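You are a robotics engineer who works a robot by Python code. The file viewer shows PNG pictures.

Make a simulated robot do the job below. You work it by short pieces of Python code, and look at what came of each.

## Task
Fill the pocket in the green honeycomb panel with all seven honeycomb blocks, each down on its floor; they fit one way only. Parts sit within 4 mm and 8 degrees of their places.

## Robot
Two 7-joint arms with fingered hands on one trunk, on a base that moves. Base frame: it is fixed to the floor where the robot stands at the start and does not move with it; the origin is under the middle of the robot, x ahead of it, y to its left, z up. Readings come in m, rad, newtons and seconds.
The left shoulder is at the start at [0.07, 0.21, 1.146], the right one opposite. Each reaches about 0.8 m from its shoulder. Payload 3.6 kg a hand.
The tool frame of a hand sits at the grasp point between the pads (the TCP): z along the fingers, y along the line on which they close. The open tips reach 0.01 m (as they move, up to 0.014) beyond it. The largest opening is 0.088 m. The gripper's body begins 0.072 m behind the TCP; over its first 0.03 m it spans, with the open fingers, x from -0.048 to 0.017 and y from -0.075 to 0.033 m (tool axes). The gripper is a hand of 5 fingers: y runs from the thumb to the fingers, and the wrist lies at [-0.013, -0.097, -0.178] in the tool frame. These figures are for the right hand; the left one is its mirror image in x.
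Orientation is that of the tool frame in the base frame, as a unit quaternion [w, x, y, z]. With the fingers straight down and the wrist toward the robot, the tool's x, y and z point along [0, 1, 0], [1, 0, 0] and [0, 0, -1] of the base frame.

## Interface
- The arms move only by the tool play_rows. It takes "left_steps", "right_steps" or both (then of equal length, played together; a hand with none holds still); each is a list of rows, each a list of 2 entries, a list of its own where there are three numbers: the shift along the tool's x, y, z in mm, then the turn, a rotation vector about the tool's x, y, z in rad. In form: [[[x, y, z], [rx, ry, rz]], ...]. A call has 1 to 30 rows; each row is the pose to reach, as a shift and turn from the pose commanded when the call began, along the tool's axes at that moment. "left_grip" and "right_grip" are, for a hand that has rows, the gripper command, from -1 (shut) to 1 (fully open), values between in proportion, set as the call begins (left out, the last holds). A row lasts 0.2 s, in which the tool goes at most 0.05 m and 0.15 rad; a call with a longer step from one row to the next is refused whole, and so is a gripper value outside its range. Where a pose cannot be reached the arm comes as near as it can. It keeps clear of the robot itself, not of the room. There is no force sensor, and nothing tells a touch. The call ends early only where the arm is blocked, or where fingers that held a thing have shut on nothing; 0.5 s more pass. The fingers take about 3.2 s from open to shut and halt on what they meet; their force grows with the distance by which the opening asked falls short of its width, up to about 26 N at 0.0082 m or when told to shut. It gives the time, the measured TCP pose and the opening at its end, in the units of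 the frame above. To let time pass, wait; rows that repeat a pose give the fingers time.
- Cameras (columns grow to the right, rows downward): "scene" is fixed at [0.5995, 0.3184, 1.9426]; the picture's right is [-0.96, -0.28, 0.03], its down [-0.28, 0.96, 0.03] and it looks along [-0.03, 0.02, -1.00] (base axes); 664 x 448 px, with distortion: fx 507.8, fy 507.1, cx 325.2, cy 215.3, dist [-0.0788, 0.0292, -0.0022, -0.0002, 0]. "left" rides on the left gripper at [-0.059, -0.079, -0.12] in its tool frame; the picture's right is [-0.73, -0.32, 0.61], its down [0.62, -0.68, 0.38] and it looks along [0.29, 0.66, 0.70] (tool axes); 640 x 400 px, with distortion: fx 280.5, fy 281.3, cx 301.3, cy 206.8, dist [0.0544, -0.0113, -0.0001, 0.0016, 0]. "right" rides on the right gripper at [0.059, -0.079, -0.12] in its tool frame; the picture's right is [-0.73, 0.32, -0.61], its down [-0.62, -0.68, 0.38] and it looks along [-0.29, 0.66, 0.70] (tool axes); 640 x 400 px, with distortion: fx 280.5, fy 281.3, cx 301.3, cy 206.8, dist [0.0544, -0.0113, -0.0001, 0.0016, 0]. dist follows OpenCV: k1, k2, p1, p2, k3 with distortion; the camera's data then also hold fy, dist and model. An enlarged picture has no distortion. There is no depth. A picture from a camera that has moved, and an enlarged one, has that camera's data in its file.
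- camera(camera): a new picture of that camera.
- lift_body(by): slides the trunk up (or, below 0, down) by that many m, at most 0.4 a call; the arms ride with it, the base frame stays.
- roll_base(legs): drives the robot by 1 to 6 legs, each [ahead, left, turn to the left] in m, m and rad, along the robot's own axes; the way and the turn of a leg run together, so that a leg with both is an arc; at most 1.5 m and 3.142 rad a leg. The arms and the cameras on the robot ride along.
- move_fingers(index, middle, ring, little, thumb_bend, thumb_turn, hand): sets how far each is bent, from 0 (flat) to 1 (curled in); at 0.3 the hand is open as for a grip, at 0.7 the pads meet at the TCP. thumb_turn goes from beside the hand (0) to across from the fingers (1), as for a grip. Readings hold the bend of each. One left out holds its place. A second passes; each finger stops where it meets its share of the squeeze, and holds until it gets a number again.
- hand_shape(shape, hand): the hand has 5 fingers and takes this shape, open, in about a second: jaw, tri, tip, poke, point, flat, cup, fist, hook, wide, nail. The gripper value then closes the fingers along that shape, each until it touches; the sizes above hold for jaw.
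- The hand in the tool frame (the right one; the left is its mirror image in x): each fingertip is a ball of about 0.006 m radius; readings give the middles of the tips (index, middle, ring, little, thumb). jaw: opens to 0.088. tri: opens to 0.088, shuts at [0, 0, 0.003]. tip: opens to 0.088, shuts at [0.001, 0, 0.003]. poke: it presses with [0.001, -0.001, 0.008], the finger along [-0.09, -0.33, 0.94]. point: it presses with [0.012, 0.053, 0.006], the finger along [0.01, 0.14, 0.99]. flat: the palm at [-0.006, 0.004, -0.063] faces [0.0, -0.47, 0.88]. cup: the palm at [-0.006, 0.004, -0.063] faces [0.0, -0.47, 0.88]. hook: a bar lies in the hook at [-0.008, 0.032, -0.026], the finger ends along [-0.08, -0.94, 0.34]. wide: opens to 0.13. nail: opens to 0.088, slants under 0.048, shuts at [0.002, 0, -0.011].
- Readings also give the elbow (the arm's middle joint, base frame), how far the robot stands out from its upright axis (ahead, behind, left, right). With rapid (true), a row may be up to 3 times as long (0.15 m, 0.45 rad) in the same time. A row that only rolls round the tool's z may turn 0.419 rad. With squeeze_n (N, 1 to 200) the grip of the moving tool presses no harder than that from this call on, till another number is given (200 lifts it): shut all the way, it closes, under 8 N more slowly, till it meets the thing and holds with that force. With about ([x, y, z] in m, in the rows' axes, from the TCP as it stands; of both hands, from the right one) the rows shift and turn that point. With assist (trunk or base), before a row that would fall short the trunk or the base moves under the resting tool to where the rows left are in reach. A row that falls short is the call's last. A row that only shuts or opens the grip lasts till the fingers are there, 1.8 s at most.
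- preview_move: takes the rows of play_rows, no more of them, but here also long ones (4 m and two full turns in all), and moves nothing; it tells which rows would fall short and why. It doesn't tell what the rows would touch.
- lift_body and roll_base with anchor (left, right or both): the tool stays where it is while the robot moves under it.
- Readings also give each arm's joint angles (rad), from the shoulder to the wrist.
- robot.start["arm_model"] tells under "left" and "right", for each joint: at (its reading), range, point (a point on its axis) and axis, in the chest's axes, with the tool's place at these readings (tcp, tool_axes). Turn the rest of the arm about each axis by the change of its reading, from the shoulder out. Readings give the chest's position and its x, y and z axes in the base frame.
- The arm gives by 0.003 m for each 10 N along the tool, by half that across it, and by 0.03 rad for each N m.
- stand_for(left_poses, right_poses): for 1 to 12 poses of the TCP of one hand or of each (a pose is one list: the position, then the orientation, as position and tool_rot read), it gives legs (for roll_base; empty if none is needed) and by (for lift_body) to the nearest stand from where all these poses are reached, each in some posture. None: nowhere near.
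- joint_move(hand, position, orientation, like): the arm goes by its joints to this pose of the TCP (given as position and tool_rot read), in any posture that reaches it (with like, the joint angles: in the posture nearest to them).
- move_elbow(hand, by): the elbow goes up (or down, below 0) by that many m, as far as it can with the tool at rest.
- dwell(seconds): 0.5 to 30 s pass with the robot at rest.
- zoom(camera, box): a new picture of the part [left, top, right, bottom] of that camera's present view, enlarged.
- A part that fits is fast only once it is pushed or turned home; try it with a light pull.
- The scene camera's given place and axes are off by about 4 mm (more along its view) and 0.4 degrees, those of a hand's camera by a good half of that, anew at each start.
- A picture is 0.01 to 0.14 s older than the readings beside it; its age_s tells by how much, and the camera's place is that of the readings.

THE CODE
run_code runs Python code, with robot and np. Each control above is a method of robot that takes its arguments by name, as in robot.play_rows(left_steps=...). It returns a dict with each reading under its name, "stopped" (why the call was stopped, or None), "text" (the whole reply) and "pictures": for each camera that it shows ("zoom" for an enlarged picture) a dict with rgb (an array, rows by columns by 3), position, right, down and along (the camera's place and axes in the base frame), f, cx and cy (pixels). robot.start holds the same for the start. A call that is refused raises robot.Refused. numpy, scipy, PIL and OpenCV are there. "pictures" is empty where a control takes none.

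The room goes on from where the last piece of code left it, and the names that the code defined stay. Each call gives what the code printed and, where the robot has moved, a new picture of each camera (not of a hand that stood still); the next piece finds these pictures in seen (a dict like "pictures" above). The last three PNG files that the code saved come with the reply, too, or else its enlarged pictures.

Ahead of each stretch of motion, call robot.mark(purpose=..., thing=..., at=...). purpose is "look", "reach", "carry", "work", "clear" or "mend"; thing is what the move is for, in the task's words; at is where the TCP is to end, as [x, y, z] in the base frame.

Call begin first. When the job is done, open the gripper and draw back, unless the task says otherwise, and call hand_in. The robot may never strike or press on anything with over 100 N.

Request:
begin()

```text
The code runs in /workdir/runs/start0.
time: 0.0
left_position: [0.3519, 0.4474, 1.155]
left_tool_rot: [0.001, 0.708, 0.707, 0.0]
left_finger_gap: 0.0878
left_shape: jaw
left_bend: [0.3, 0.3, 0.3, 0.3, 0.3, 0.97]
left_fingertips: [[-0.0052, 0.0485, 0.0022], [0.01, 0.0505, 0.003], [0.0225, 0.0506, 0.0], [0.0364, 0.0478, -0.016], [0.0, -0.0496, 0.0014]]
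left_joint angles: [0.799, 2.213, -0.517, 2.051, 2.059, -1.044, 0.122]
left_elbow: [-0.0358, 0.4647, 1.2837]
right_position: [0.4702, 0.0499, 1.1831]
right_tool_rot: [0.0, 0.708, 0.706, 0.0]
right_finger_gap: 0.0877
right_shape: jaw
right_bend: [0.3, 0.3, 0.3, 0.3, 0.3, 0.97]
right_fingertips: [[0.0058, 0.0495, 0.002], [-0.0087, 0.0495, 0.003], [-0.0227, 0.0495, 0.0001], [-0.0355, 0.0483, -0.0156], [-0.0006, -0.0501, 0.0009]]
right_joint angles: [2.342, 0.211, -1.747, 1.667, 1.679, -1.41, 1.44]
right_elbow: [0.2948, -0.2456, 1.3585]
trunk travel left (down, up): [-0.682, 0.258]
robot x, y, heading: [0.0006, 0.0014, -0.003]
stands out: [0.535, 0.267, 0.54, 0.303]
chest position: [0.0014, 0.0019, 1.1457]
chest axes: [[1.0, 0.0, -0.0016], [0.0, 1.0, -0.0016], [0.0016, 0.0016, 1.0]]
at 0 s; pictures: scene, right, left
```

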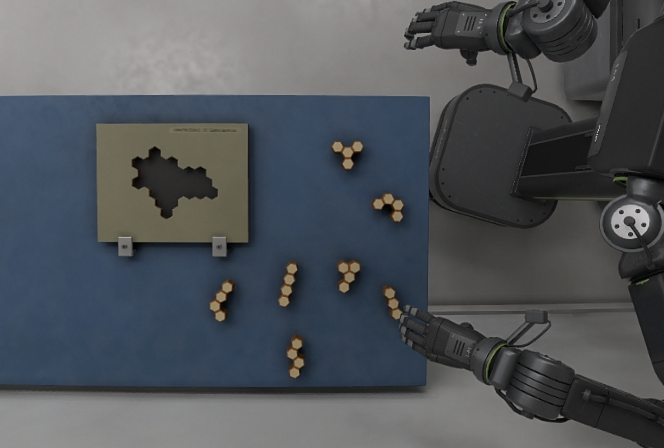

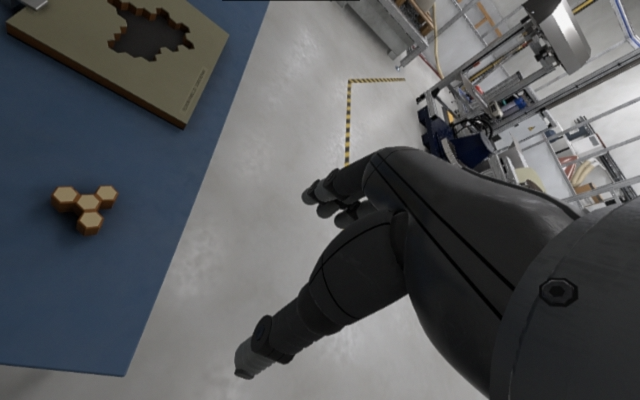

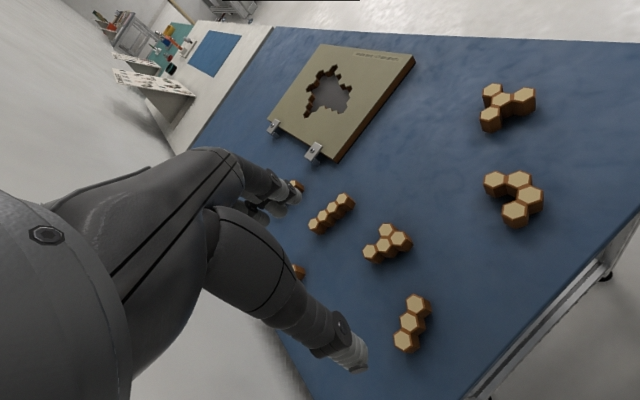

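```python
import pickle, json
from PIL import Image
print(robot.start.keys())
for k,v in robot.start.items():
    if k not in('pictures','text'): print(k,v)
for k,v in robot.start['pictures'].items():
    print(k,{a:(b if a!='rgb' else b.shape) for a,b in v.items()})
z1=robot.zoom(camera='scene',box=[110,130,240,235])
print({a:(b if a!='rgb' else b.shape) for a,b in z1['pictures']['zoom'].items()})
z2=robot.zoom(camera='scene',box=[310,125,430,235])
z3=robot.zoom(camera='scene',box=[195,245,425,390])
```

```text
dict_keys(['stopped', 'text', 'time', 'left_position', 'left_tool_rot', 'left_finger_gap', 'left_shape', 'left_bend', 'left_fingertips', 'left_joint angles', 'left_elbow', 'right_position', 'right_tool_rot', 'right_finger_gap', 'right_shape', 'right_bend', 'right_fingertips', 'right_joint angles', 'right_elbow', 'trunk travel left (down, up)', 'robot x, y, heading', 'stands out', 'chest position', 'chest axes', 'pictures', 'arm_model'])
stopped None
time 0.0
left_position [0.3519, 0.4474, 1.155]
left_tool_rot [0.001, 0.708, 0.707, 0.0]
left_finger_gap 0.0878
left_shape jaw
left_bend [0.3, 0.3, 0.3, 0.3, 0.3, 0.97]
left_fingertips [[-0.0052, 0.0485, 0.0022], [0.01, 0.0505, 0.003], [0.0225, 0.0506, 0.0], [0.0364, 0.0478, -0.016], [0.0, -0.0496, 0.0014]]
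left_joint angles [0.799, 2.213, -0.517, 2.051, 2.059, -1.044, 0.122]
left_elbow [-0.0358, 0.4647, 1.2837]
right_position [0.4702, 0.0499, 1.1831]
right_tool_rot [0.0, 0.708, 0.706, 0.0]
right_finger_gap 0.0877
right_shape jaw
right_bend [0.3, 0.3, 0.3, 0.3, 0.3, 0.97]
right_fingertips [[0.0058, 0.0495, 0.002], [-0.0087, 0.0495, 0.003], [-0.0227, 0.0495, 0.0001], [-0.0355, 0.0483, -0.0156], [-0.0006, -0.0501, 0.0009]]
right_joint angles [2.342, 0.211, -1.747, 1.667, 1.679, -1.41, 1.44]
right_elbow [0.2948, -0.2456, 1.3585]
trunk travel left (down, up) [-0.682, 0.258]
robot x, y, heading [0.0006, 0.0014, -0.003]
stands out [0.535, 0.267, 0.54, 0.303]
chest position [0.0014, 0.0019, 1.1457]
chest axes [[1.0, 0.0, -0.0016], [0.0, 1.0, -0.0016], [0.0016, 0.0016, 1.0]]
arm_model {'left': {'at': [0.79988, 2.21238, -0.51679, 2.05041, 2.05931, -1.04458, 0.12287], 'range': [[-1.15192, 2.96706], [-0.40143, 2.56563], [-2.56563, 2.56563], [0.03491, 2.51327], [-2.86234, 2.86234], [-1.41372, 1.41372], [-3.00197, 3.00197]], 'point': [[0.0681, 0.1405, 0.0005], [0.0681, 0.2085, 0.0006], [0.0286, 0.2821, 0.039], [-0.0379, 0.4626, 0.1389], [0.055, 0.4772, 0.1653], [0.2505, 0.456, 0.1886], [0.2837, 0.456, 0.1448]], 'axis': [[0.0, -1.0, -0.0016], [0.6956, -0.0011, 0.7184], [0.43, -0.8004, -0.4176], [0.1566, 0.5217, -0.8386], [-0.9872, 0.1075, -0.1175], [-0.099, -0.9922, -0.0761], [-0.6038, -0.0009, 0.7971]], 'slides': [False, False, False, False, False, False, False], 'tcp': [0.3478, 0.4436, 0.011], 'tool_axes': [[0.0013, 1.0, 0.0021], [1.0, -0.0013, 0.0025], [0.0025, 0.0021, -1.0]]}, 'right': {'at': [2.34206, 0.21031, -1.74673, 1.66714, 1.67883, -1.41023, 1.44007], 'range': [[-1.15192, 2.96706], [-0.40143, 2.56563], [-2.56563, 2.56563], [0.03491, 2.51327], [-2.86234, 2.86234], [-1.41372, 1.41372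], [-3.00197, 3.00197]], 'point': [[0.0681, -0.1442, 0.0], [0.0681, -0.2121, -0.0001], [0.1326, -0.2314, 0.0627], [0.2908, -0.2485, 0.2098], [0.3305, -0.1607, 0.2254], [0.3703, 0.0331, 0.2163], [0.4035, 0.0332, 0.1724]], 'axis': [[0.0, -1.0, -0.0016], [0.6982, 0.0011, -0.7159], [0.7002, -0.2099, 0.6824], [-0.6612, 0.17, 0.7307], [0.2007, 0.9786, -0.046], [0.7899, -0.1339, 0.5984], [0.6041, 0.002, -0.7969]], 'slides': [False, False, False, False, False, False, False], 'tcp': [0.4677, 0.0462, 0.0388], 'tool_axes': [[0.0016, 1.0, 0.0037], [1.0, -0.0016, 0.0029], [0.0029, 0.0037, -1.0]]}}
scene {'position': array([0.5995, 0.3184, 1.9426]), 'right': array([-0.9604, -0.2775,  0.0257]), 'down': array([-0.2767,  0.9604,  0.0319]), 'along': array([-0.0335,  0.0236, -0.9992]), 'f': 507.8, 'cx': 325.2, 'cy': 215.3, 'fy': 507.1, 'dist': array([-0.0788,  0.0292, -0.0022, -0.0002,  0.    ]), 'model': 'radial', 'age_s': 0.027, 'rgb': (448, 664, 3)}
right {'position': array([0.3927, 0.1088, 1.3045]), 'right': array([ 0.3208, -0.728 ,  0.606 ]), 'down': array([-0.6831, -0.621 , -0.3845]), 'along': array([ 0.6562, -0.2906, -0.6964]), 'f': 280.5, 'cx': 301.3, 'cy': 206.8, 'fy': 281.3, 'dist': array([ 0.0544, -0.0113, -0.0001,  0.0016,  0.    ]), 'model': 'radial', 'age_s': 0.031, 'rgb': (400, 640, 3)}
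left {'position': array([0.273 , 0.3885, 1.2752]), 'right': array([-0.3233, -0.727 , -0.6058]), 'down': array([-0.6822,  0.6227, -0.3832]), 'along': array([ 0.6559,  0.2894, -0.6972]), 'f': 280.5, 'cx': 301.3, 'cy': 206.8, 'fy': 281.3, 'dist': array([ 0.0544, -0.0113, -0.0001,  0.0016,  0.    ]), 'model': 'radial', 'age_s': 0.039, 'rgb': (400, 640, 3)}
{'position': array([0.5995, 0.3184, 1.9426]), 'right': array([-0.9604, -0.2775,  0.0257]), 'down': array([-0.2767,  0.9604,  0.0319]), 'along': array([-0.0335,  0.0236, -0.9992]), 'f': 2127.7, 'cx': 968.3, 'cy': 362.1, 'age_s': 0.027, 'rgb': (447, 664, 3)}
at 0 s; pictures: 002_zoom.png, 003_zoom.png, 004_zoom.png
```

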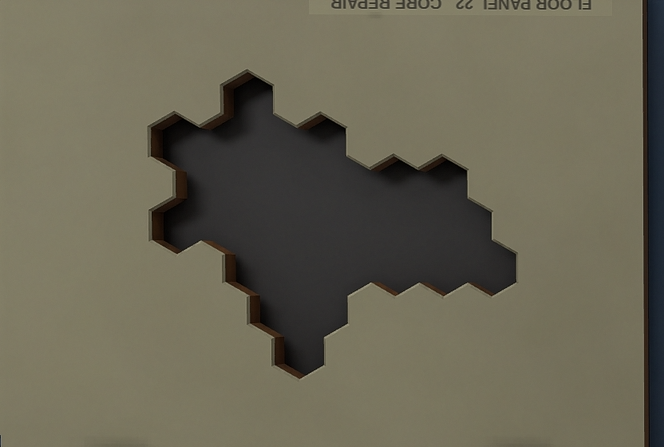

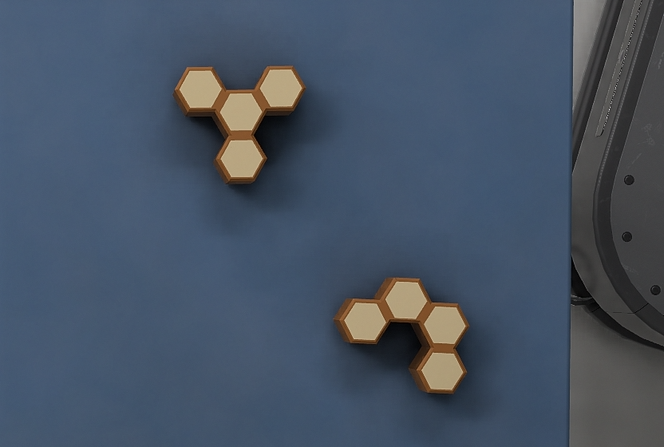

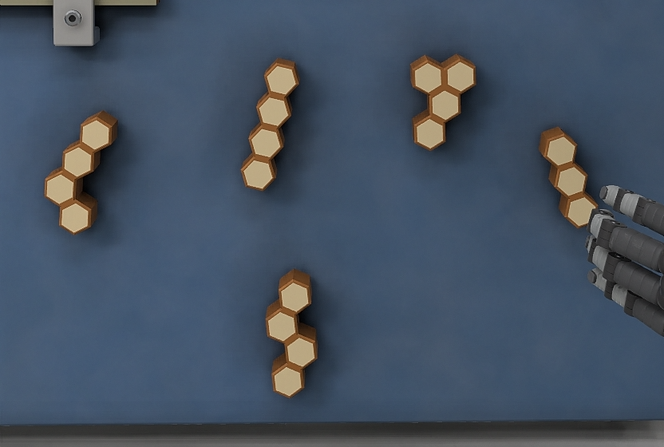

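```python
import cv2, os
P={}
def zm(name,cam,box):
    r=robot.zoom(camera=cam,box=box)
    P[name]=r['pictures']['zoom']
    Image.fromarray(P[name]['rgb']).save(f'/tmp/{name}.png')
    return P[name]
for k,v in robot.start['pictures'].items(): P['start_'+k]=v
zm('s_pocket','scene',[112,140,236,224])
zm('s_prop','scene',[293,115,404,190])
zm('s_arch','scene',[333,170,444,245])
zm('s_worm','scene',[168,262,279,337])
zm('s_bar','scene',[255,245,366,320])
zm('s_tri','scene',[325,250,436,325])
zm('s_wave','scene',[240,320,351,395])
zm('s_panel','scene',[70,110,280,265])
zm('r_prop','right',[10,160,170,260])
zm('r_pocket','right',[60,0,240,112])
zm('l_prop','left',[440,60,600,160])
zm('l_arch','left',[440,150,600,250])
zm('l_bar','left',[280,180,440,280])
zm('l_tri','left',[330,275,490,375])
zm('l_pocket','left',[240,35,430,170])
print(os.getcwd(), os.listdir('.'))
```

```text
/workdir/runs/start0 ['now.json', '.link', '.new', '.mark', '.shown', 'printed.txt', 'pics']
at 0 s; pictures: l_bar.png, l_tri.png, l_pocket.png
```

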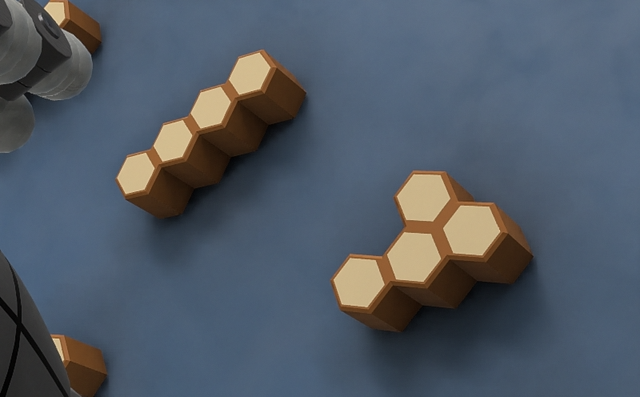

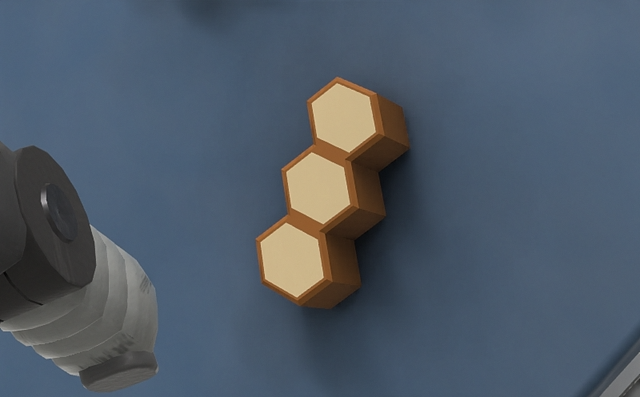

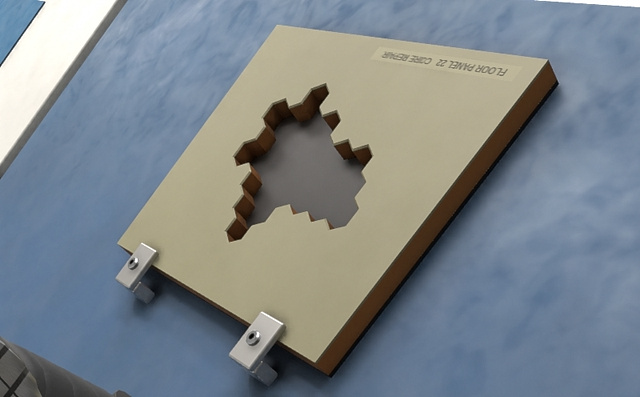

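View /tmp/s_pocket.png

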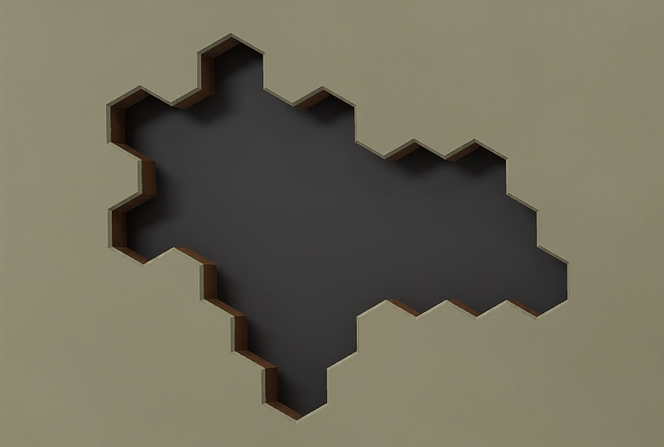

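View /tmp/r_pocket.png

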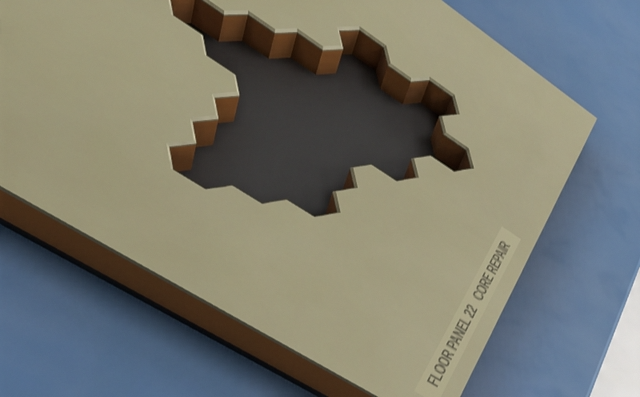

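View /tmp/r_prop.png

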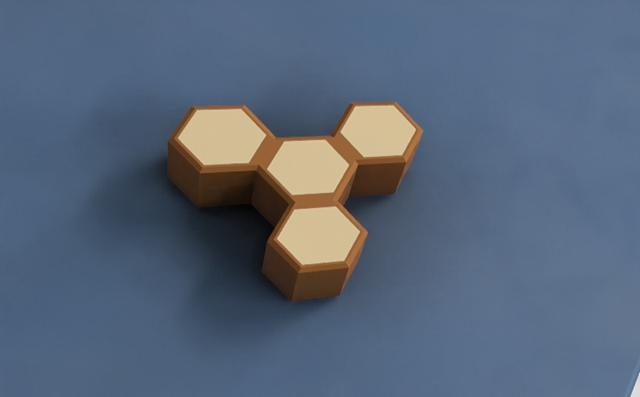

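View /tmp/l_arch.png

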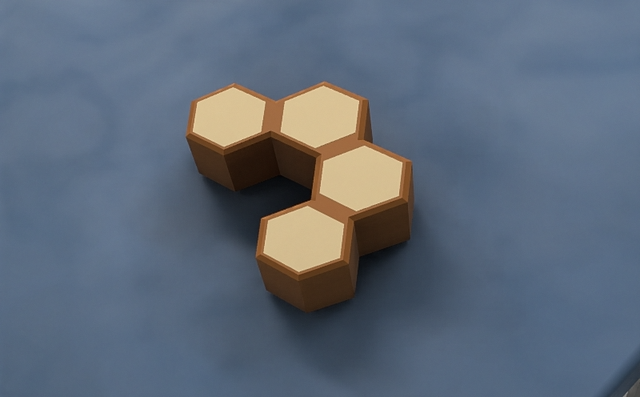

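View /tmp/s_panel.png

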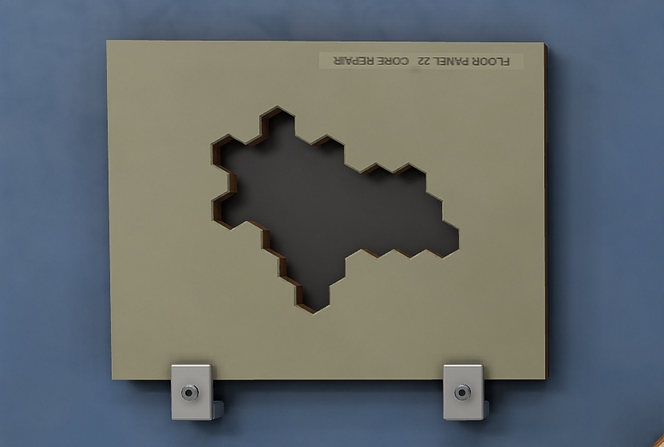

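```python
from scipy import ndimage as ndi
from scipy.optimize import least_squares
from scipy.spatial.transform import Rotation as Rot
def camR(p):
    M=np.array([p['right'],p['down'],p['along']],float).T
    u,s,vt=np.linalg.svd(M); return u@vt
def camK(p): return np.array([[p['f'],0,p['cx']],[0,p.get('fy',p['f']),p['cy']],[0,0,1.]])
def ray(p,uv):
    uv=np.atleast_2d(np.array(uv,float))
    d=p.get('dist',None)
    n=cv2.undistortPoints(uv[:,None,:],camK(p),None if d is None else np.array(d,float))[:,0,:]
    v=np.c_[n,np.ones(len(n))]@camR(p).T
    return v/np.linalg.norm(v,axis=1)[:,None]
def onz(p,uv,z):
    v=ray(p,uv); o=np.array(p['position'])
    return o+v*((z-o[2])/v[:,2])[:,None]
def proj(p,X):
    X=np.atleast_2d(np.array(X,float)); c=(X-np.array(p['position']))@camR(p)
    d=p.get('dist',None)
    uv,_=cv2.projectPoints(c,np.zeros(3),np.zeros(3),camK(p),None if d is None else np.array(d,float))
    return uv[:,0,:]
def tri(obs):
    A=np.zeros((3,3));b=np.zeros(3);L=[]
    for p,uv in obs:
        v=ray(p,uv)[0];o=np.array(p['position']);M=np.eye(3)-np.outer(v,v);A+=M;b+=M@o;L.append((M,o))
    X=np.linalg.solve(A,b)
    return X,[np.linalg.norm(M@(X-o)) for M,o in L]
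def creams(p,minA=150):
    im=p['rgb'].astype(float); r,g,b=im[...,0],im[...,1],im[...,2]
    m=(r>140)&(g>0.8*r)&(b<0.85*r)&(b>0.5*r)&(r>g+6)
    m=ndi.binary_opening(m,iterations=1)
    l,n=ndi.label(m); out=[]
    for i in range(1,n+1):
        ys,xs=np.nonzero(l==i)
        if len(ys)<minA: continue
        if xs.min()==0 or ys.min()==0 or xs.max()==im.shape[1]-1 or ys.max()==im.shape[0]-1: continue
        out.append((xs.mean(),ys.mean(),len(ys)))
    return np.array(out)
np.set_printoptions(precision=4,suppress=True,linewidth=150)
for n in ['s_prop','s_arch','s_worm','s_bar','s_tri','s_wave','r_prop','l_prop','l_arch','l_bar','l_tri']:
    print(n, P[n]['f']); print(creams(P[n]).round(1).tolist())
```

```text
s_prop 3009.6
[[385.3, 188.3, 2522.0], [267.1, 189.5, 2519.0], [326.7, 223.3, 2517.0], [327.7, 291.5, 2510.0]]
s_arch 3009.6
[[330.9, 171.7, 2465.0], [270.6, 202.7, 2474.0], [387.5, 208.3, 2470.0], [383.9, 276.0, 2462.0]]
s_worm 2957.7
[[355.5, 150.1, 2400.0], [319.0, 205.8, 2393.0], [282.6, 261.2, 2385.0], [313.1, 320.3, 2394.0]]
s_bar 2995.6
[[593.6, 132.1, 2417.0], [526.5, 134.6, 2423.0], [222.3, 139.6, 2437.0], [562.0, 191.2, 2415.0], [206.1, 204.8, 2434.0], [530.3, 250.3, 2417.0], [190.1, 269.9, 2433.0], [174.1, 334.9, 2429.0]]
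s_tri 2981.7
[[178.0, 101.9, 2400.0], [111.3, 104.5, 2392.0], [146.5, 160.9, 2389.0], [115.0, 219.7, 2390.0], [385.6, 256.0, 2373.0], [407.0, 318.5, 2363.0], [426.3, 380.0, 2145.0]]
s_wave 2940.8
[[340.4, 141.2, 2316.0], [313.9, 201.0, 2312.0], [352.8, 253.2, 2305.0], [326.3, 312.8, 2300.0]]
r_prop 1129.2
[[377.9, 130.6, 2917.0], [221.8, 136.4, 3664.0], [307.8, 166.7, 3335.0], [318.2, 235.0, 3501.0]]
l_prop 1133.8
[[217.8, 117.5, 2140.0], [337.4, 138.8, 2629.0], [253.7, 155.4, 2328.0], [210.5, 210.1, 2306.0]]
l_arch 1132.9
[[319.5, 116.4, 3506.0], [228.7, 116.5, 3073.0], [360.7, 177.9, 3926.0], [303.5, 238.5, 3835.0]]
l_bar 1119.1
[[55.7, 10.9, 316.0], [249.0, 73.2, 1151.0], [210.2, 107.3, 1114.0], [172.3, 140.5, 1073.0], [135.3, 173.0, 1041.0], [423.1, 197.3, 1852.0], [471.1, 229.8, 2090.0], [413.4, 256.5, 1953.0], [358.5, 282.0, 1828.0]]
l_tri 1130.1
[[343.1, 117.3, 3082.0], [317.5, 187.6, 3179.0], [291.4, 259.5, 3274.0]]
at 0 s; pictures: none, as the robot has not moved
```

```python
def match(na,nb,z=0.9):
    A=creams(P[na],800);B=creams(P[nb],800)
    best=None
    for z in np.arange(0.6,1.15,0.002):
        XA=onz(P[na],A[:,:2],z);XB=onz(P[nb],B[:,:2],z)
        D=np.linalg.norm(XA[:,None]-XB[None],axis=2)
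        c=D.min(0).mean()
        if best is None or c<best[0]: best=(c,z,D.argmin(0))
    out=[]
    for j,i in enumerate(best[2]):
        X,e=tri([(P[na],A[i,:2]),(P[nb],B[j,:2])]);print(na,nb,X,np.array(e));out.append(X)
    return np.array(out)
for a,b in [('s_prop','r_prop'),('s_prop','l_prop'),('l_prop','r_prop'),('s_arch','l_arch'),('s_bar','l_bar'),('s_tri','l_tri')]:
    X=match(a,b)
    D=np.linalg.norm(X[:,None]-X[None],axis=2);print(np.sort(D[(D>0.001)&(D<0.03)])[::2])
```

```text
s_prop r_prop [0.5778 0.1994 0.8786] [0.0015 0.0015]
s_prop r_prop [0.5471 0.2279 0.8789] [0.0016 0.0016]
s_prop r_prop [0.5542 0.2049 0.8784] [0.0015 0.0015]
s_prop r_prop [0.5378 0.1872 0.878 ] [0.0015 0.0015]
[0.0241 0.0242 0.0242]
s_prop l_prop [0.5792 0.1991 0.8743] [0.0015 0.0015]
s_prop l_prop [0.5391 0.1867 0.8742] [0.0013 0.0013]
s_prop l_prop [0.5555 0.2045 0.8742] [0.0013 0.0013]
s_prop l_prop [0.5484 0.2275 0.8742] [0.0013 0.0013]
[0.0241 0.0242 0.0242]
l_prop r_prop [0.5782 0.2013 0.8759] [0.0002 0.0002]
l_prop r_prop [0.5469 0.2298 0.8768] [0.0002 0.0002]
l_prop r_prop [0.5543 0.2067 0.8763] [0.0002 0.0002]
l_prop r_prop [0.5378 0.1889 0.8763] [0.0004 0.0004]
[0.0242 0.0243 0.0245]
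s_arch l_arch [0.445  0.2739 0.8738] [0.0009 0.0009]
s_arch l_arch [0.4626 0.2906 0.8738] [0.001 0.001]
s_arch l_arch [0.4218 0.2807 0.8736] [0.0008 0.0008]
s_arch l_arch [0.4162 0.3042 0.8734] [0.0008 0.0008]
[0.0242 0.0242 0.0242]
s_bar l_bar [0.5998 0.4733 0.8747] [0.0019 0.0019]
s_bar l_bar [0.5988 0.4975 0.8748] [0.002 0.002]
s_bar l_bar [0.5978 0.5216 0.8749] [0.0021 0.0021]
s_bar l_bar [0.5967 0.5457 0.875 ] [0.0022 0.0022]
s_bar l_bar [0.4957 0.4414 0.8738] [0.0015 0.0015]
s_bar l_bar [0.4727 0.4339 0.8736] [0.0014 0.0014]
s_bar l_bar [0.4776 0.4576 0.8738] [0.0016 0.0016]
s_bar l_bar [0.4825 0.4812 0.8739] [0.0017 0.0017]
[0.0241 0.0241 0.0242 0.0242 0.0242 0.0242 0.0242]
s_tri l_tri [0.3843 0.467  0.8726] [0.0013 0.0013]
s_tri l_tri [0.3703 0.4868 0.8725] [0.0014 0.0014]
s_tri l_tri [0.3566 0.5069 0.8708] [0.0017 0.0017]
[0.0243 0.0244]
at 0 s; pictures: none, as the robot has not moved
```

```python
# panel corners
for obs in [[(P['s_panel'],(106.5,40)),(P['l_pocket'],(277,25.5)),(P['r_pocket'],(597,118.5))],
            [(P['s_panel'],(544,42)),(P['l_pocket'],(548,59.5))],
            [(P['s_panel'],(545,380)),(P['l_pocket'],(315.5,362.5))],
            [(P['s_panel'],(112,379.5)),(P['l_pocket'],(117.5,242.5))]]:
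    print(tri(obs))
ZT=0.875
cells={}
def cw(n,idx): return onz(P[n],creams(P[n],800)[idx,:2],ZT)[:,:2]
cells['prop']=cw('s_prop',[0,1,2,3]);cells['arch']=cw('s_arch',[0,1,2,3]);cells['worm']=cw('s_worm',[0,1,2,3])
cells['bar']=cw('s_bar',[2,4,6,7]);cells['pistol']=cw('s_bar',[0,1,3,5]);cells['tri']=cw('s_tri',[4,5,6]);cells['wave']=cw('s_wave',[0,1,2,3])
cells['tri'][2]=2*cells['tri'][1]-cells['tri'][0]
for k,v in cells.items(): print(k,v.tolist())
rows={0:[231],1:[140,201,262,323],2:[171,232,293,354,414,475],3:[142,203,263,324,385,445,506],4:[234,294,355,416,476,537],5:[265,326],6:[296]}
pk=np.array([(x,70+52.7*r) for r,xs in rows.items() for x in xs])
pkw=onz(P['s_pocket'],pk,0.872)[:,:2]
def lattice(X):
    D=X[:,None]-X[None];d=np.linalg.norm(D,axis=2);m=(d>0.01)&(d<0.03)
    a=np.angle(np.exp(6j*np.arctan2(D[m][:,1],D[m][:,0])).mean())/6;p=d[m].mean()
    B=p*np.array([[np.cos(a),np.sin(a)],[np.cos(a+np.pi/3),np.sin(a+np.pi/3)]])
    q=np.rint((X-X[0])@np.linalg.inv(B)).astype(int)
    return a,p,q
pa,pp,pq=lattice(pkw);print(np.degrees(pa),pp,pq.tolist(),pkw.mean(0))
lat={k:lattice(v) for k,v in cells.items()}
def rot60(q): return np.c_[-q[:,1],q[:,0]+q[:,1]]
S=set(map(tuple,pq))
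def placements(q,flip=False):
    out={}
    for f in ([0,1] if flip else [0]):
        r=q[:,::-1].copy() if f else q.copy()
        for k in range(6):
            for s in S:
                t=r-r[0]+np.array(s);fs=frozenset(map(tuple,t))
                if fs<=S: out.setdefault(fs,[]).append((f,k,t))
            r=rot60(r)
    return out
def solve(flip):
    pl={k:placements(v[2],flip) for k,v in lat.items()};sols=[]
    def rec(rem,left,cur):
        if not rem: sols.append(dict(cur));return
        c=min(rem)
        for k in left:
            for fs,v in pl[k].items():
                if c in fs and fs<=rem:
                    cur[k]=v;rec(rem-fs,left-{k},cur);del cur[k]
    rec(frozenset(S),set(lat),{})
    return sols
sols=solve(False);print(len(sols),len(solve(True)))
for s in sols:
    for k,v in s.items(): print(k,[(f,round((np.degrees(pa-lat[k][0])+60*kk+180)%360-180,1),t.tolist()) for f,kk,t in v])
```

```text
(array([1.0847, 0.2952, 0.8658]), [np.float64(0.0037584698626832815), np.float64(0.004506347602798567), np.float64(0.003396917463322564)])
(array([0.7754, 0.2046, 0.8636]), [np.float64(0.0025691858117634445), np.float64(0.0025691858117634168)])
(array([0.7049, 0.4468, 0.864 ]), [np.float64(0.0017564801720634437), np.float64(0.0017564801720635665)])
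(array([1.014 , 0.536 , 0.8641]), [np.float64(0.002755409558163956), np.float64(0.002755409558163826)])
prop [[0.5385207873865098, 0.18563905299602493], [0.57858408788989, 0.19780557222477047], [0.5550094637643481, 0.20333969658351186], [0.5479544434799735, 0.22636742417431557]]
arch [[0.4448294609104755, 0.2731260197668508], [0.46237530186258136, 0.28969373710303603], [0.42172056544851133, 0.2800381042024824], [0.4161515775989778, 0.3035070684269257]]
worm [[0.7207470850144142, 0.5479814793757389], [0.7278742273574312, 0.5710085719293749], [0.7350169968918747, 0.5939915909071072], [0.7186368146459374, 0.6116817214732491]]
bar [[0.5999862984789603, 0.47134167254348447], [0.5990841889073761, 0.4954059153844115], [0.5981559976771412, 0.5194544326086884], [0.5972323112637654, 0.5434901058643391]]
pistol [[0.4729252583440416, 0.4322746225566567], [0.4958483673590575, 0.4397656090044602], [0.47791293879297336, 0.455843420694245], [0.48291302737310116, 0.47938340416970204]]
tri [[0.3850146703637852, 0.46531066711738966], [0.37115171556634613, 0.4849865439214822], [0.35728876076890703, 0.5046624207255748]]
wave [[0.5456828475457519, 0.6245629741607683], [0.5489245127743381, 0.6483987317012232], [0.5298818083865084, 0.663103935221267], [0.5331429327222054, 0.6869294749378869]]
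16.25922753630552 0.024143887405903706 [[0, 0], [1, 1], [0, 1], [-1, 1], [-2, 1], [0, 2], [-1, 2], [-2, 2], [-3, 2], [-4, 2], [-5, 2], [0, 3], [-1, 3], [-2, 3], [-3, 3], [-4, 3], [-5, 3], [-6, 3], [-2, 4], [-3, 4], [-4, 4], [-5, 4], [-6, 4], [-7, 4], [-3, 5], [-4, 5], [-4, 6]] [0.896  0.3651]
1 1
tri [(0, np.float64(11.1), [[-5, 2], [-6, 3], [-7, 4]]), (0, np.float64(-168.9), [[-7, 4], [-6, 3], [-5, 2]])]
worm [(0, np.float64(-56.5), [[-6, 4], [-5, 4], [-4, 4], [-4, 5]])]
wave [(0, np.float64(54.0), [[-2, 1], [-3, 2], [-4, 2], [-5, 3]]), (0, np.float64(-126.0), [[-5, 3], [-4, 2], [-3, 2], [-2, 1]])]
prop [(0, np.float64(89.3), [[-2, 2], [-3, 4], [-3, 3], [-4, 3]]), (0, np.float64(-150.7), [[-3, 4], [-4, 3], [-3, 3], [-2, 2]]), (0, np.float64(-30.7), [[-4, 3], [-2, 2], [-3, 3], [-3, 4]])]
bar [(0, np.float64(44.1), [[-1, 3], [-2, 4], [-3, 5], [-4, 6]]), (0, np.float64(-135.9), [[-4, 6], [-3, 5], [-2, 4], [-1, 3]])]
arch [(0, np.float64(32.9), [[0, 2], [0, 3], [-1, 2], [-2, 3]])]
pistol [(0, np.float64(-61.8), [[-1, 1], [0, 0], [0, 1], [1, 1]])]
at 0 s; pictures: none, as the robot has not moved
```

```python
zm('r_prop6','right',[32,177,138,243])
zm('l_tri6','left',[358,290,464,357])
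zm('l_arch6','left',[460,166,566,233])
zm('r_pock6','right',[100,0,206,66])
zm('r_corner6','right',[130,75,236,141])
zm('l_pock6','left',[275,60,381,126])
zm('l_under','left',[420,200,640,400])
zm('l_fing','left',[200,150,400,390])
zm('s_rhand','scene',[390,0,500,74])
```

```text
at 0 s; pictures: l_under.png, l_fing.png, s_rhand.png
```

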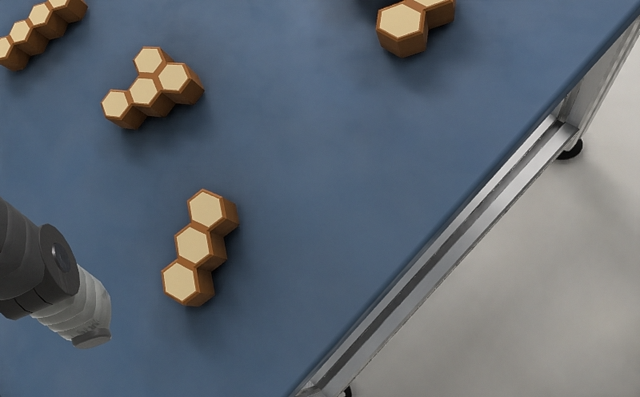

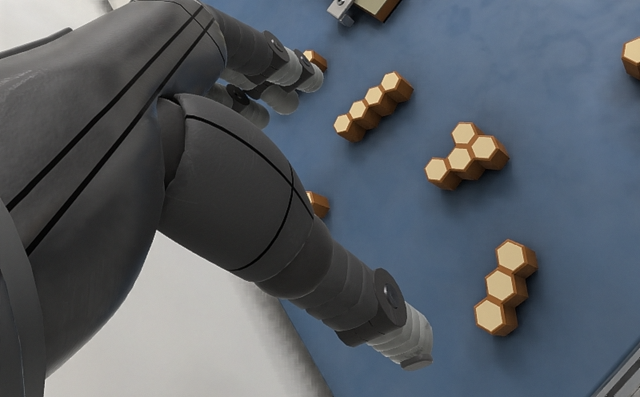

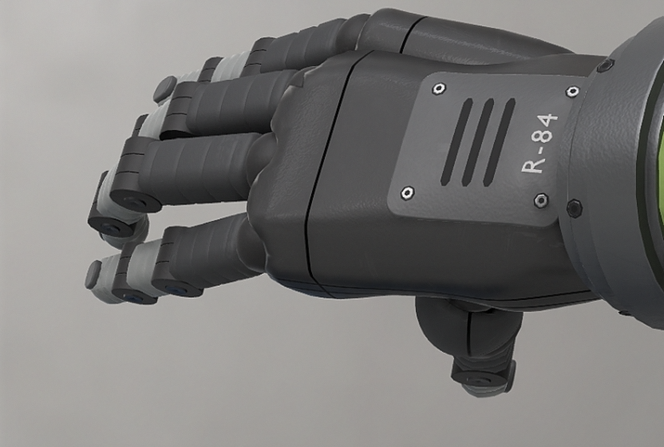

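View /tmp/r_prop6.png

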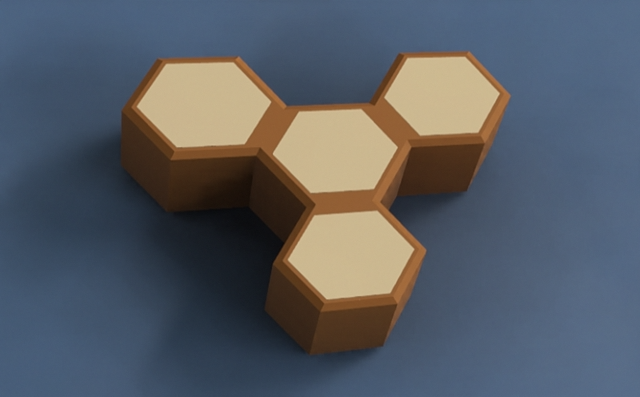

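View /tmp/l_tri6.png

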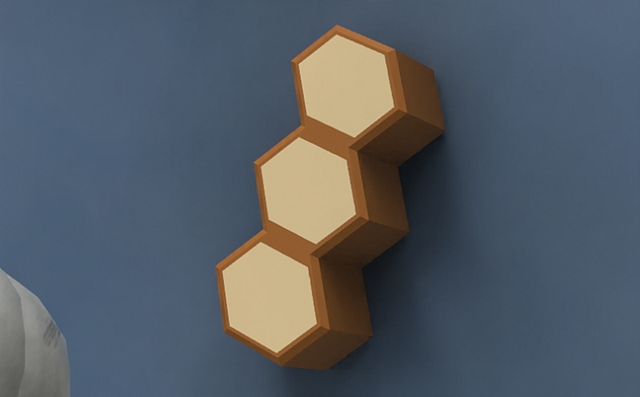

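View /tmp/r_pock6.png

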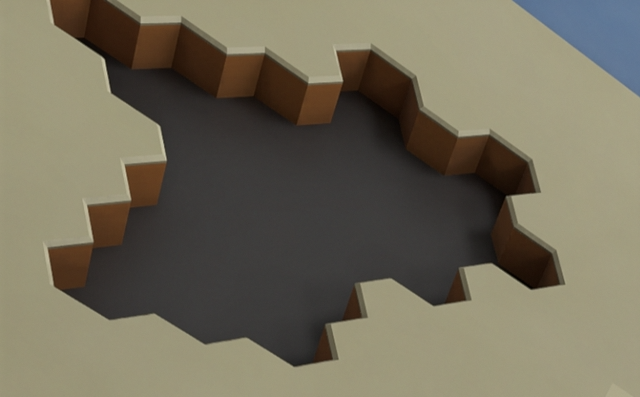

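View /tmp/r_corner6.png

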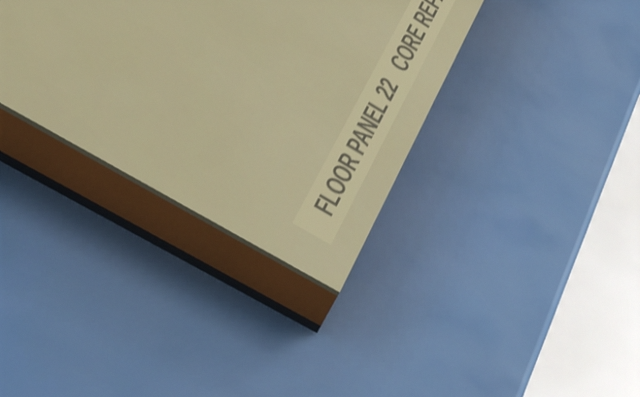

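View /tmp/l_pock6.png

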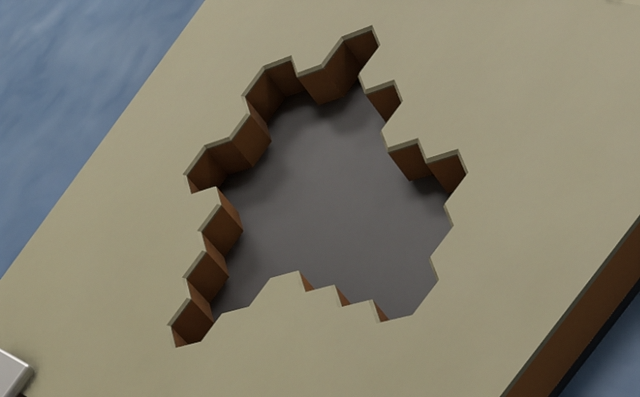

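```python
def vert(p,top,bot,z):
    X=onz(p,top,z)[0]
    r=least_squares(lambda h:(proj(p,X-[0,0,h[0]])[0]-np.array(bot)),[0.02]);return X,r.x[0],r.fun
print('block',vert(P['r_prop6'],(322,311),(311,354),0.875),vert(P['r_prop6'],(398,305),(384,346),0.875),vert(P['r_prop6'],(171,159),(168,213),0.875),sep='\n')
print(vert(P['l_tri6'],(408,113),(445,130),0.875),vert(P['l_tri6'],(329,329),(372,336),0.875),sep='\n')
print('pocket',vert(P['r_pock6'],(307,77),(297,124),0.866),vert(P['r_pock6'],(227,48),(219,97),0.866),sep='\n')
print('panel',vert(P['r_corner6'],(340,292),(318,333),0.866))
print(tri([(P['r_corner6'],(340,292)),(P['l_pocket'],(548,59.5))]))
print(tri([(P['r_corner6'],(340,292)),(P['s_panel'],(544,42))]))
print('table',onz(P['start_scene'],[(430,97),(427,386),(0,96),(0,385)],0.846))
print(tri([(P['start_scene'],(430,97)),(P['start_right'],(125,376))]))
```

```text
block
(array([0.5248, 0.1843, 0.875 ]), np.float64(0.02904716000295446), array([0.1181, 0.0299]))
(array([0.5342, 0.175 , 0.875 ]), np.float64(0.0280439540177481), array([-0.0707, -0.0243]))
(array([0.5343, 0.2257, 0.875 ]), np.float64(0.03033651925485406), array([-0.0991, -0.0057]))
(array([0.3722, 0.4597, 0.875 ]), np.float64(0.028100834831644526), array([ 0.2027, -0.4559]))
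(array([0.3444, 0.4993, 0.875 ]), np.float64(0.028943857260602775), array([ 0.1623, -1.2097]))
pocket
(array([0.9426, 0.4023, 0.866 ]), np.float64(0.018594197605419197), array([-3.1488, -0.8981]))
(array([0.9254, 0.419 , 0.866 ]), np.float64(0.01861335774033277), array([-3.7348, -0.9114]))
panel (array([0.7766, 0.206 , 0.866 ]), np.float64(0.022144218261584574), array([-0.5347, -0.296 ]))
(array([0.779 , 0.2065, 0.8621]), [np.float64(0.0008139662789777368), np.float64(0.0008139662789777912)])
(array([0.7729, 0.204 , 0.8709]), [np.float64(0.0011437887095823841), np.float64(0.0011437887095823893)])
table [[0.4154 0.0343 0.846 ]
 [0.239  0.6477 0.846 ]
 [1.3146 0.2915 0.846 ]
 [1.154  0.9106 0.846 ]]
(array([0.4149, 0.0341, 0.8439]), [np.float64(0.0003726841294072134), np.float64(0.000372684129407173)])
at 0 s; pictures: none, as the robot has not moved
```

```python
AM=robot.start['arm_model']
def fk(hand,q):
    m=AM[hand];R=np.eye(3);t=np.zeros(3);pts=[];axs=[]
    for i in range(7):
        a=np.array(m['axis'][i]);a=a/np.linalg.norm(a);p=np.array(m['point'][i])
        pts.append(R@p+t);axs.append(R@a)
        Ri=Rot.from_rotvec(a*(q[i]-m['at'][i])).as_matrix()
        t=t+R@(p-Ri@p);R=R@Ri
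    return R@np.array(m['tcp'])+t,R@np.array(m['tool_axes']).T,np.array(pts),np.array(axs)
for h in ('left','right'):
    for x in fk(h,np.zeros(7)): print(x)
# edge profiles across block faces (scene zooms), faces turned away from the camera show the plain silhouette
def faces(C,pitch):
    a,p,q=lattice(C);out=[]
    for c in C:
        for k in range(6):
            n=np.array([np.cos(a+k*np.pi/3),np.sin(a+k*np.pi/3)])
            if np.linalg.norm(C-(c+n*p),axis=1).min()>0.01: out.append((c,n))
    return out
def profile(p,c,n,z,ds,w=0.004):
    t=np.array([-n[1],n[0]]);ts=np.linspace(-w,w,15)
    X=c[None,None]+ds[:,None,None]*n+ts[None,:,None]*t
    uv=proj(p,np.c_[X.reshape(-1,2),np.full(X.shape[0]*X.shape[1],z)])
    return np.stack([ndi.map_coordinates(p['rgb'][...,k].astype(float),[uv[:,1],uv[:,0]],order=1).reshape(len(ds),-1).mean(1) for k in range(3)],1)
ds=np.arange(0.007,0.016,0.00005)
for name,pic in [('prop','s_prop'),('bar','s_bar'),('arch','s_arch')]:
    o=[]
    for c,n in faces(cells[name],0.024):
        if np.dot(n,c-P[pic]['position'][:2])<0.02: continue
        pr=profile(P[pic],c,n,ZT,ds);f=pr[:,0]-pr[:,2]
        g=pr[:,1];cre=ds[np.argmin(np.gradient(ndi.gaussian_filter1d(g,3)))]
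        gr=np.gradient(ndi.gaussian_filter1d(f,3));gr[ds<0.0105]=0
        o.append((round(cre*1000,2),round(ds[np.argmin(gr)]*1000,2),round(np.dot(n,c-P[pic]['position'][:2])/1.07,2)))
    print(name,np.array(o).tolist())
```

```text
[ 0.0399  0.1973 -0.7978]
[[-0.      0.7997 -0.6004]
 [ 1.      0.0011  0.0014]
 [ 0.0017 -0.6004 -0.7997]]
[[ 0.0681  0.1405  0.0005]
 [ 0.0681  0.2085  0.0006]
 [ 0.0683  0.2086 -0.0913]
 [ 0.0977  0.209  -0.3061]
 [ 0.0688  0.2092 -0.3994]
 [ 0.0692  0.2096 -0.5974]
 [ 0.0693  0.2096 -0.6524]]
[[ 0.     -1.     -0.0016]
 [ 1.      0.      0.0016]
 [-0.0017 -0.0017  1.    ]
 [ 0.     -1.     -0.0017]
 [-0.0017 -0.0017  1.    ]
 [ 0.     -1.     -0.0017]
 [-0.0018 -0.0017  1.    ]]
[ 0.0396 -0.1983 -0.7985]
[[-0.0001  0.7996 -0.6006]
 [ 1.      0.0009  0.001 ]
 [ 0.0014 -0.6006 -0.7996]]
[[ 0.0681 -0.1442  0.    ]
 [ 0.0681 -0.2121 -0.0001]
 [ 0.0682 -0.2119 -0.0922]
 [ 0.0976 -0.2116 -0.3069]
 [ 0.0686 -0.2115 -0.4001]
 [ 0.0689 -0.2113 -0.5981]
 [ 0.069  -0.2111 -0.6532]]
[[ 0.     -1.     -0.0016]
 [-1.     -0.     -0.0016]
 [ 0.0015  0.0016 -1.    ]
 [ 0.     -1.     -0.0015]
 [ 0.0016  0.0015 -1.    ]
 [ 0.     -1.     -0.0015]
 [ 0.0015  0.0014 -1.    ]]
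prop [[9.5, 11.5, 0.03], [9.55, 11.4, 0.13], [9.6, 11.55, 0.1], [9.55, 11.45, 0.1], [9.5, 11.45, 0.1], [9.65, 11.55, 0.09], [9.55, 11.55, 0.03], [9.5, 11.45, 0.1]]
bar [[9.5, 11.45, 0.08], [9.5, 11.5, 0.07], [9.5, 11.45, 0.09], [9.55, 11.5, 0.08], [9.5, 11.4, 0.1], [9.5, 11.45, 0.09], [9.5, 11.4, 0.11], [9.5, 11.2, 0.21], [9.5, 11.4, 0.1]]
arch [[9.55, 11.4, 0.13], [9.55, 11.4, 0.12], [9.55, 11.35, 0.15], [9.55, 11.4, 0.15], [9.6, 11.55, 0.03], [9.5, 11.3, 0.16], [9.5, 11.4, 0.13]]
at 0 s; pictures: none, as the robot has not moved
```

```python
def latXY(q,x,y,a,p):
    B=p*np.array([[np.cos(a),np.sin(a)],[np.cos(a+np.pi/3),np.sin(a+np.pi/3)]])
    return (np.array(q,float))@B+[x,y]
pqc=pq-pq.mean(0)
ZP=0.867
pk0=onz(P['s_pocket'],pk,ZP)[:,:2].mean(0)
C=latXY(pqc,*pk0,pa,0.02415)
ds=np.arange(0.009,0.017,0.0002)
rows_=[]
fs=faces(C,0.024)
fs.sort(key=lambda f:np.arctan2(f[1][1],f[1][0]))
for c,n in fs:
    pr=profile(P['s_pocket'],c,n,ZP,ds,0.003);rows_.append(pr)
im=np.array(rows_).astype(np.uint8)
im=cv2.resize(im,None,fx=16,fy=10,interpolation=cv2.INTER_NEAREST)
for d in range(9,17): 
    x=int((d-9)/0.2*16+8);cv2.line(im,(x,0),(x,12),(255,255,255));cv2.putText(im,str(d),(x+2,22),0,0.4,(255,255,255))
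Image.fromarray(im).save('/tmp/prof.png')
print([round(np.degrees(np.arctan2(n[1],n[0]))) for c,n in fs])
```

```text
[-164, -164, -164, -164, -164, -164, -164, -104, -104, -104, -104, -104, -104, -104, -104, -104, -44, -44, -44, -44, -44, -44, -44, 16, 16, 16, 16, 16, 16, 16, 76, 76, 76, 76, 76, 76, 76, 76, 76, 136, 136, 136, 136, 136, 136, 136]
at 0 s; pictures: prof.png
```

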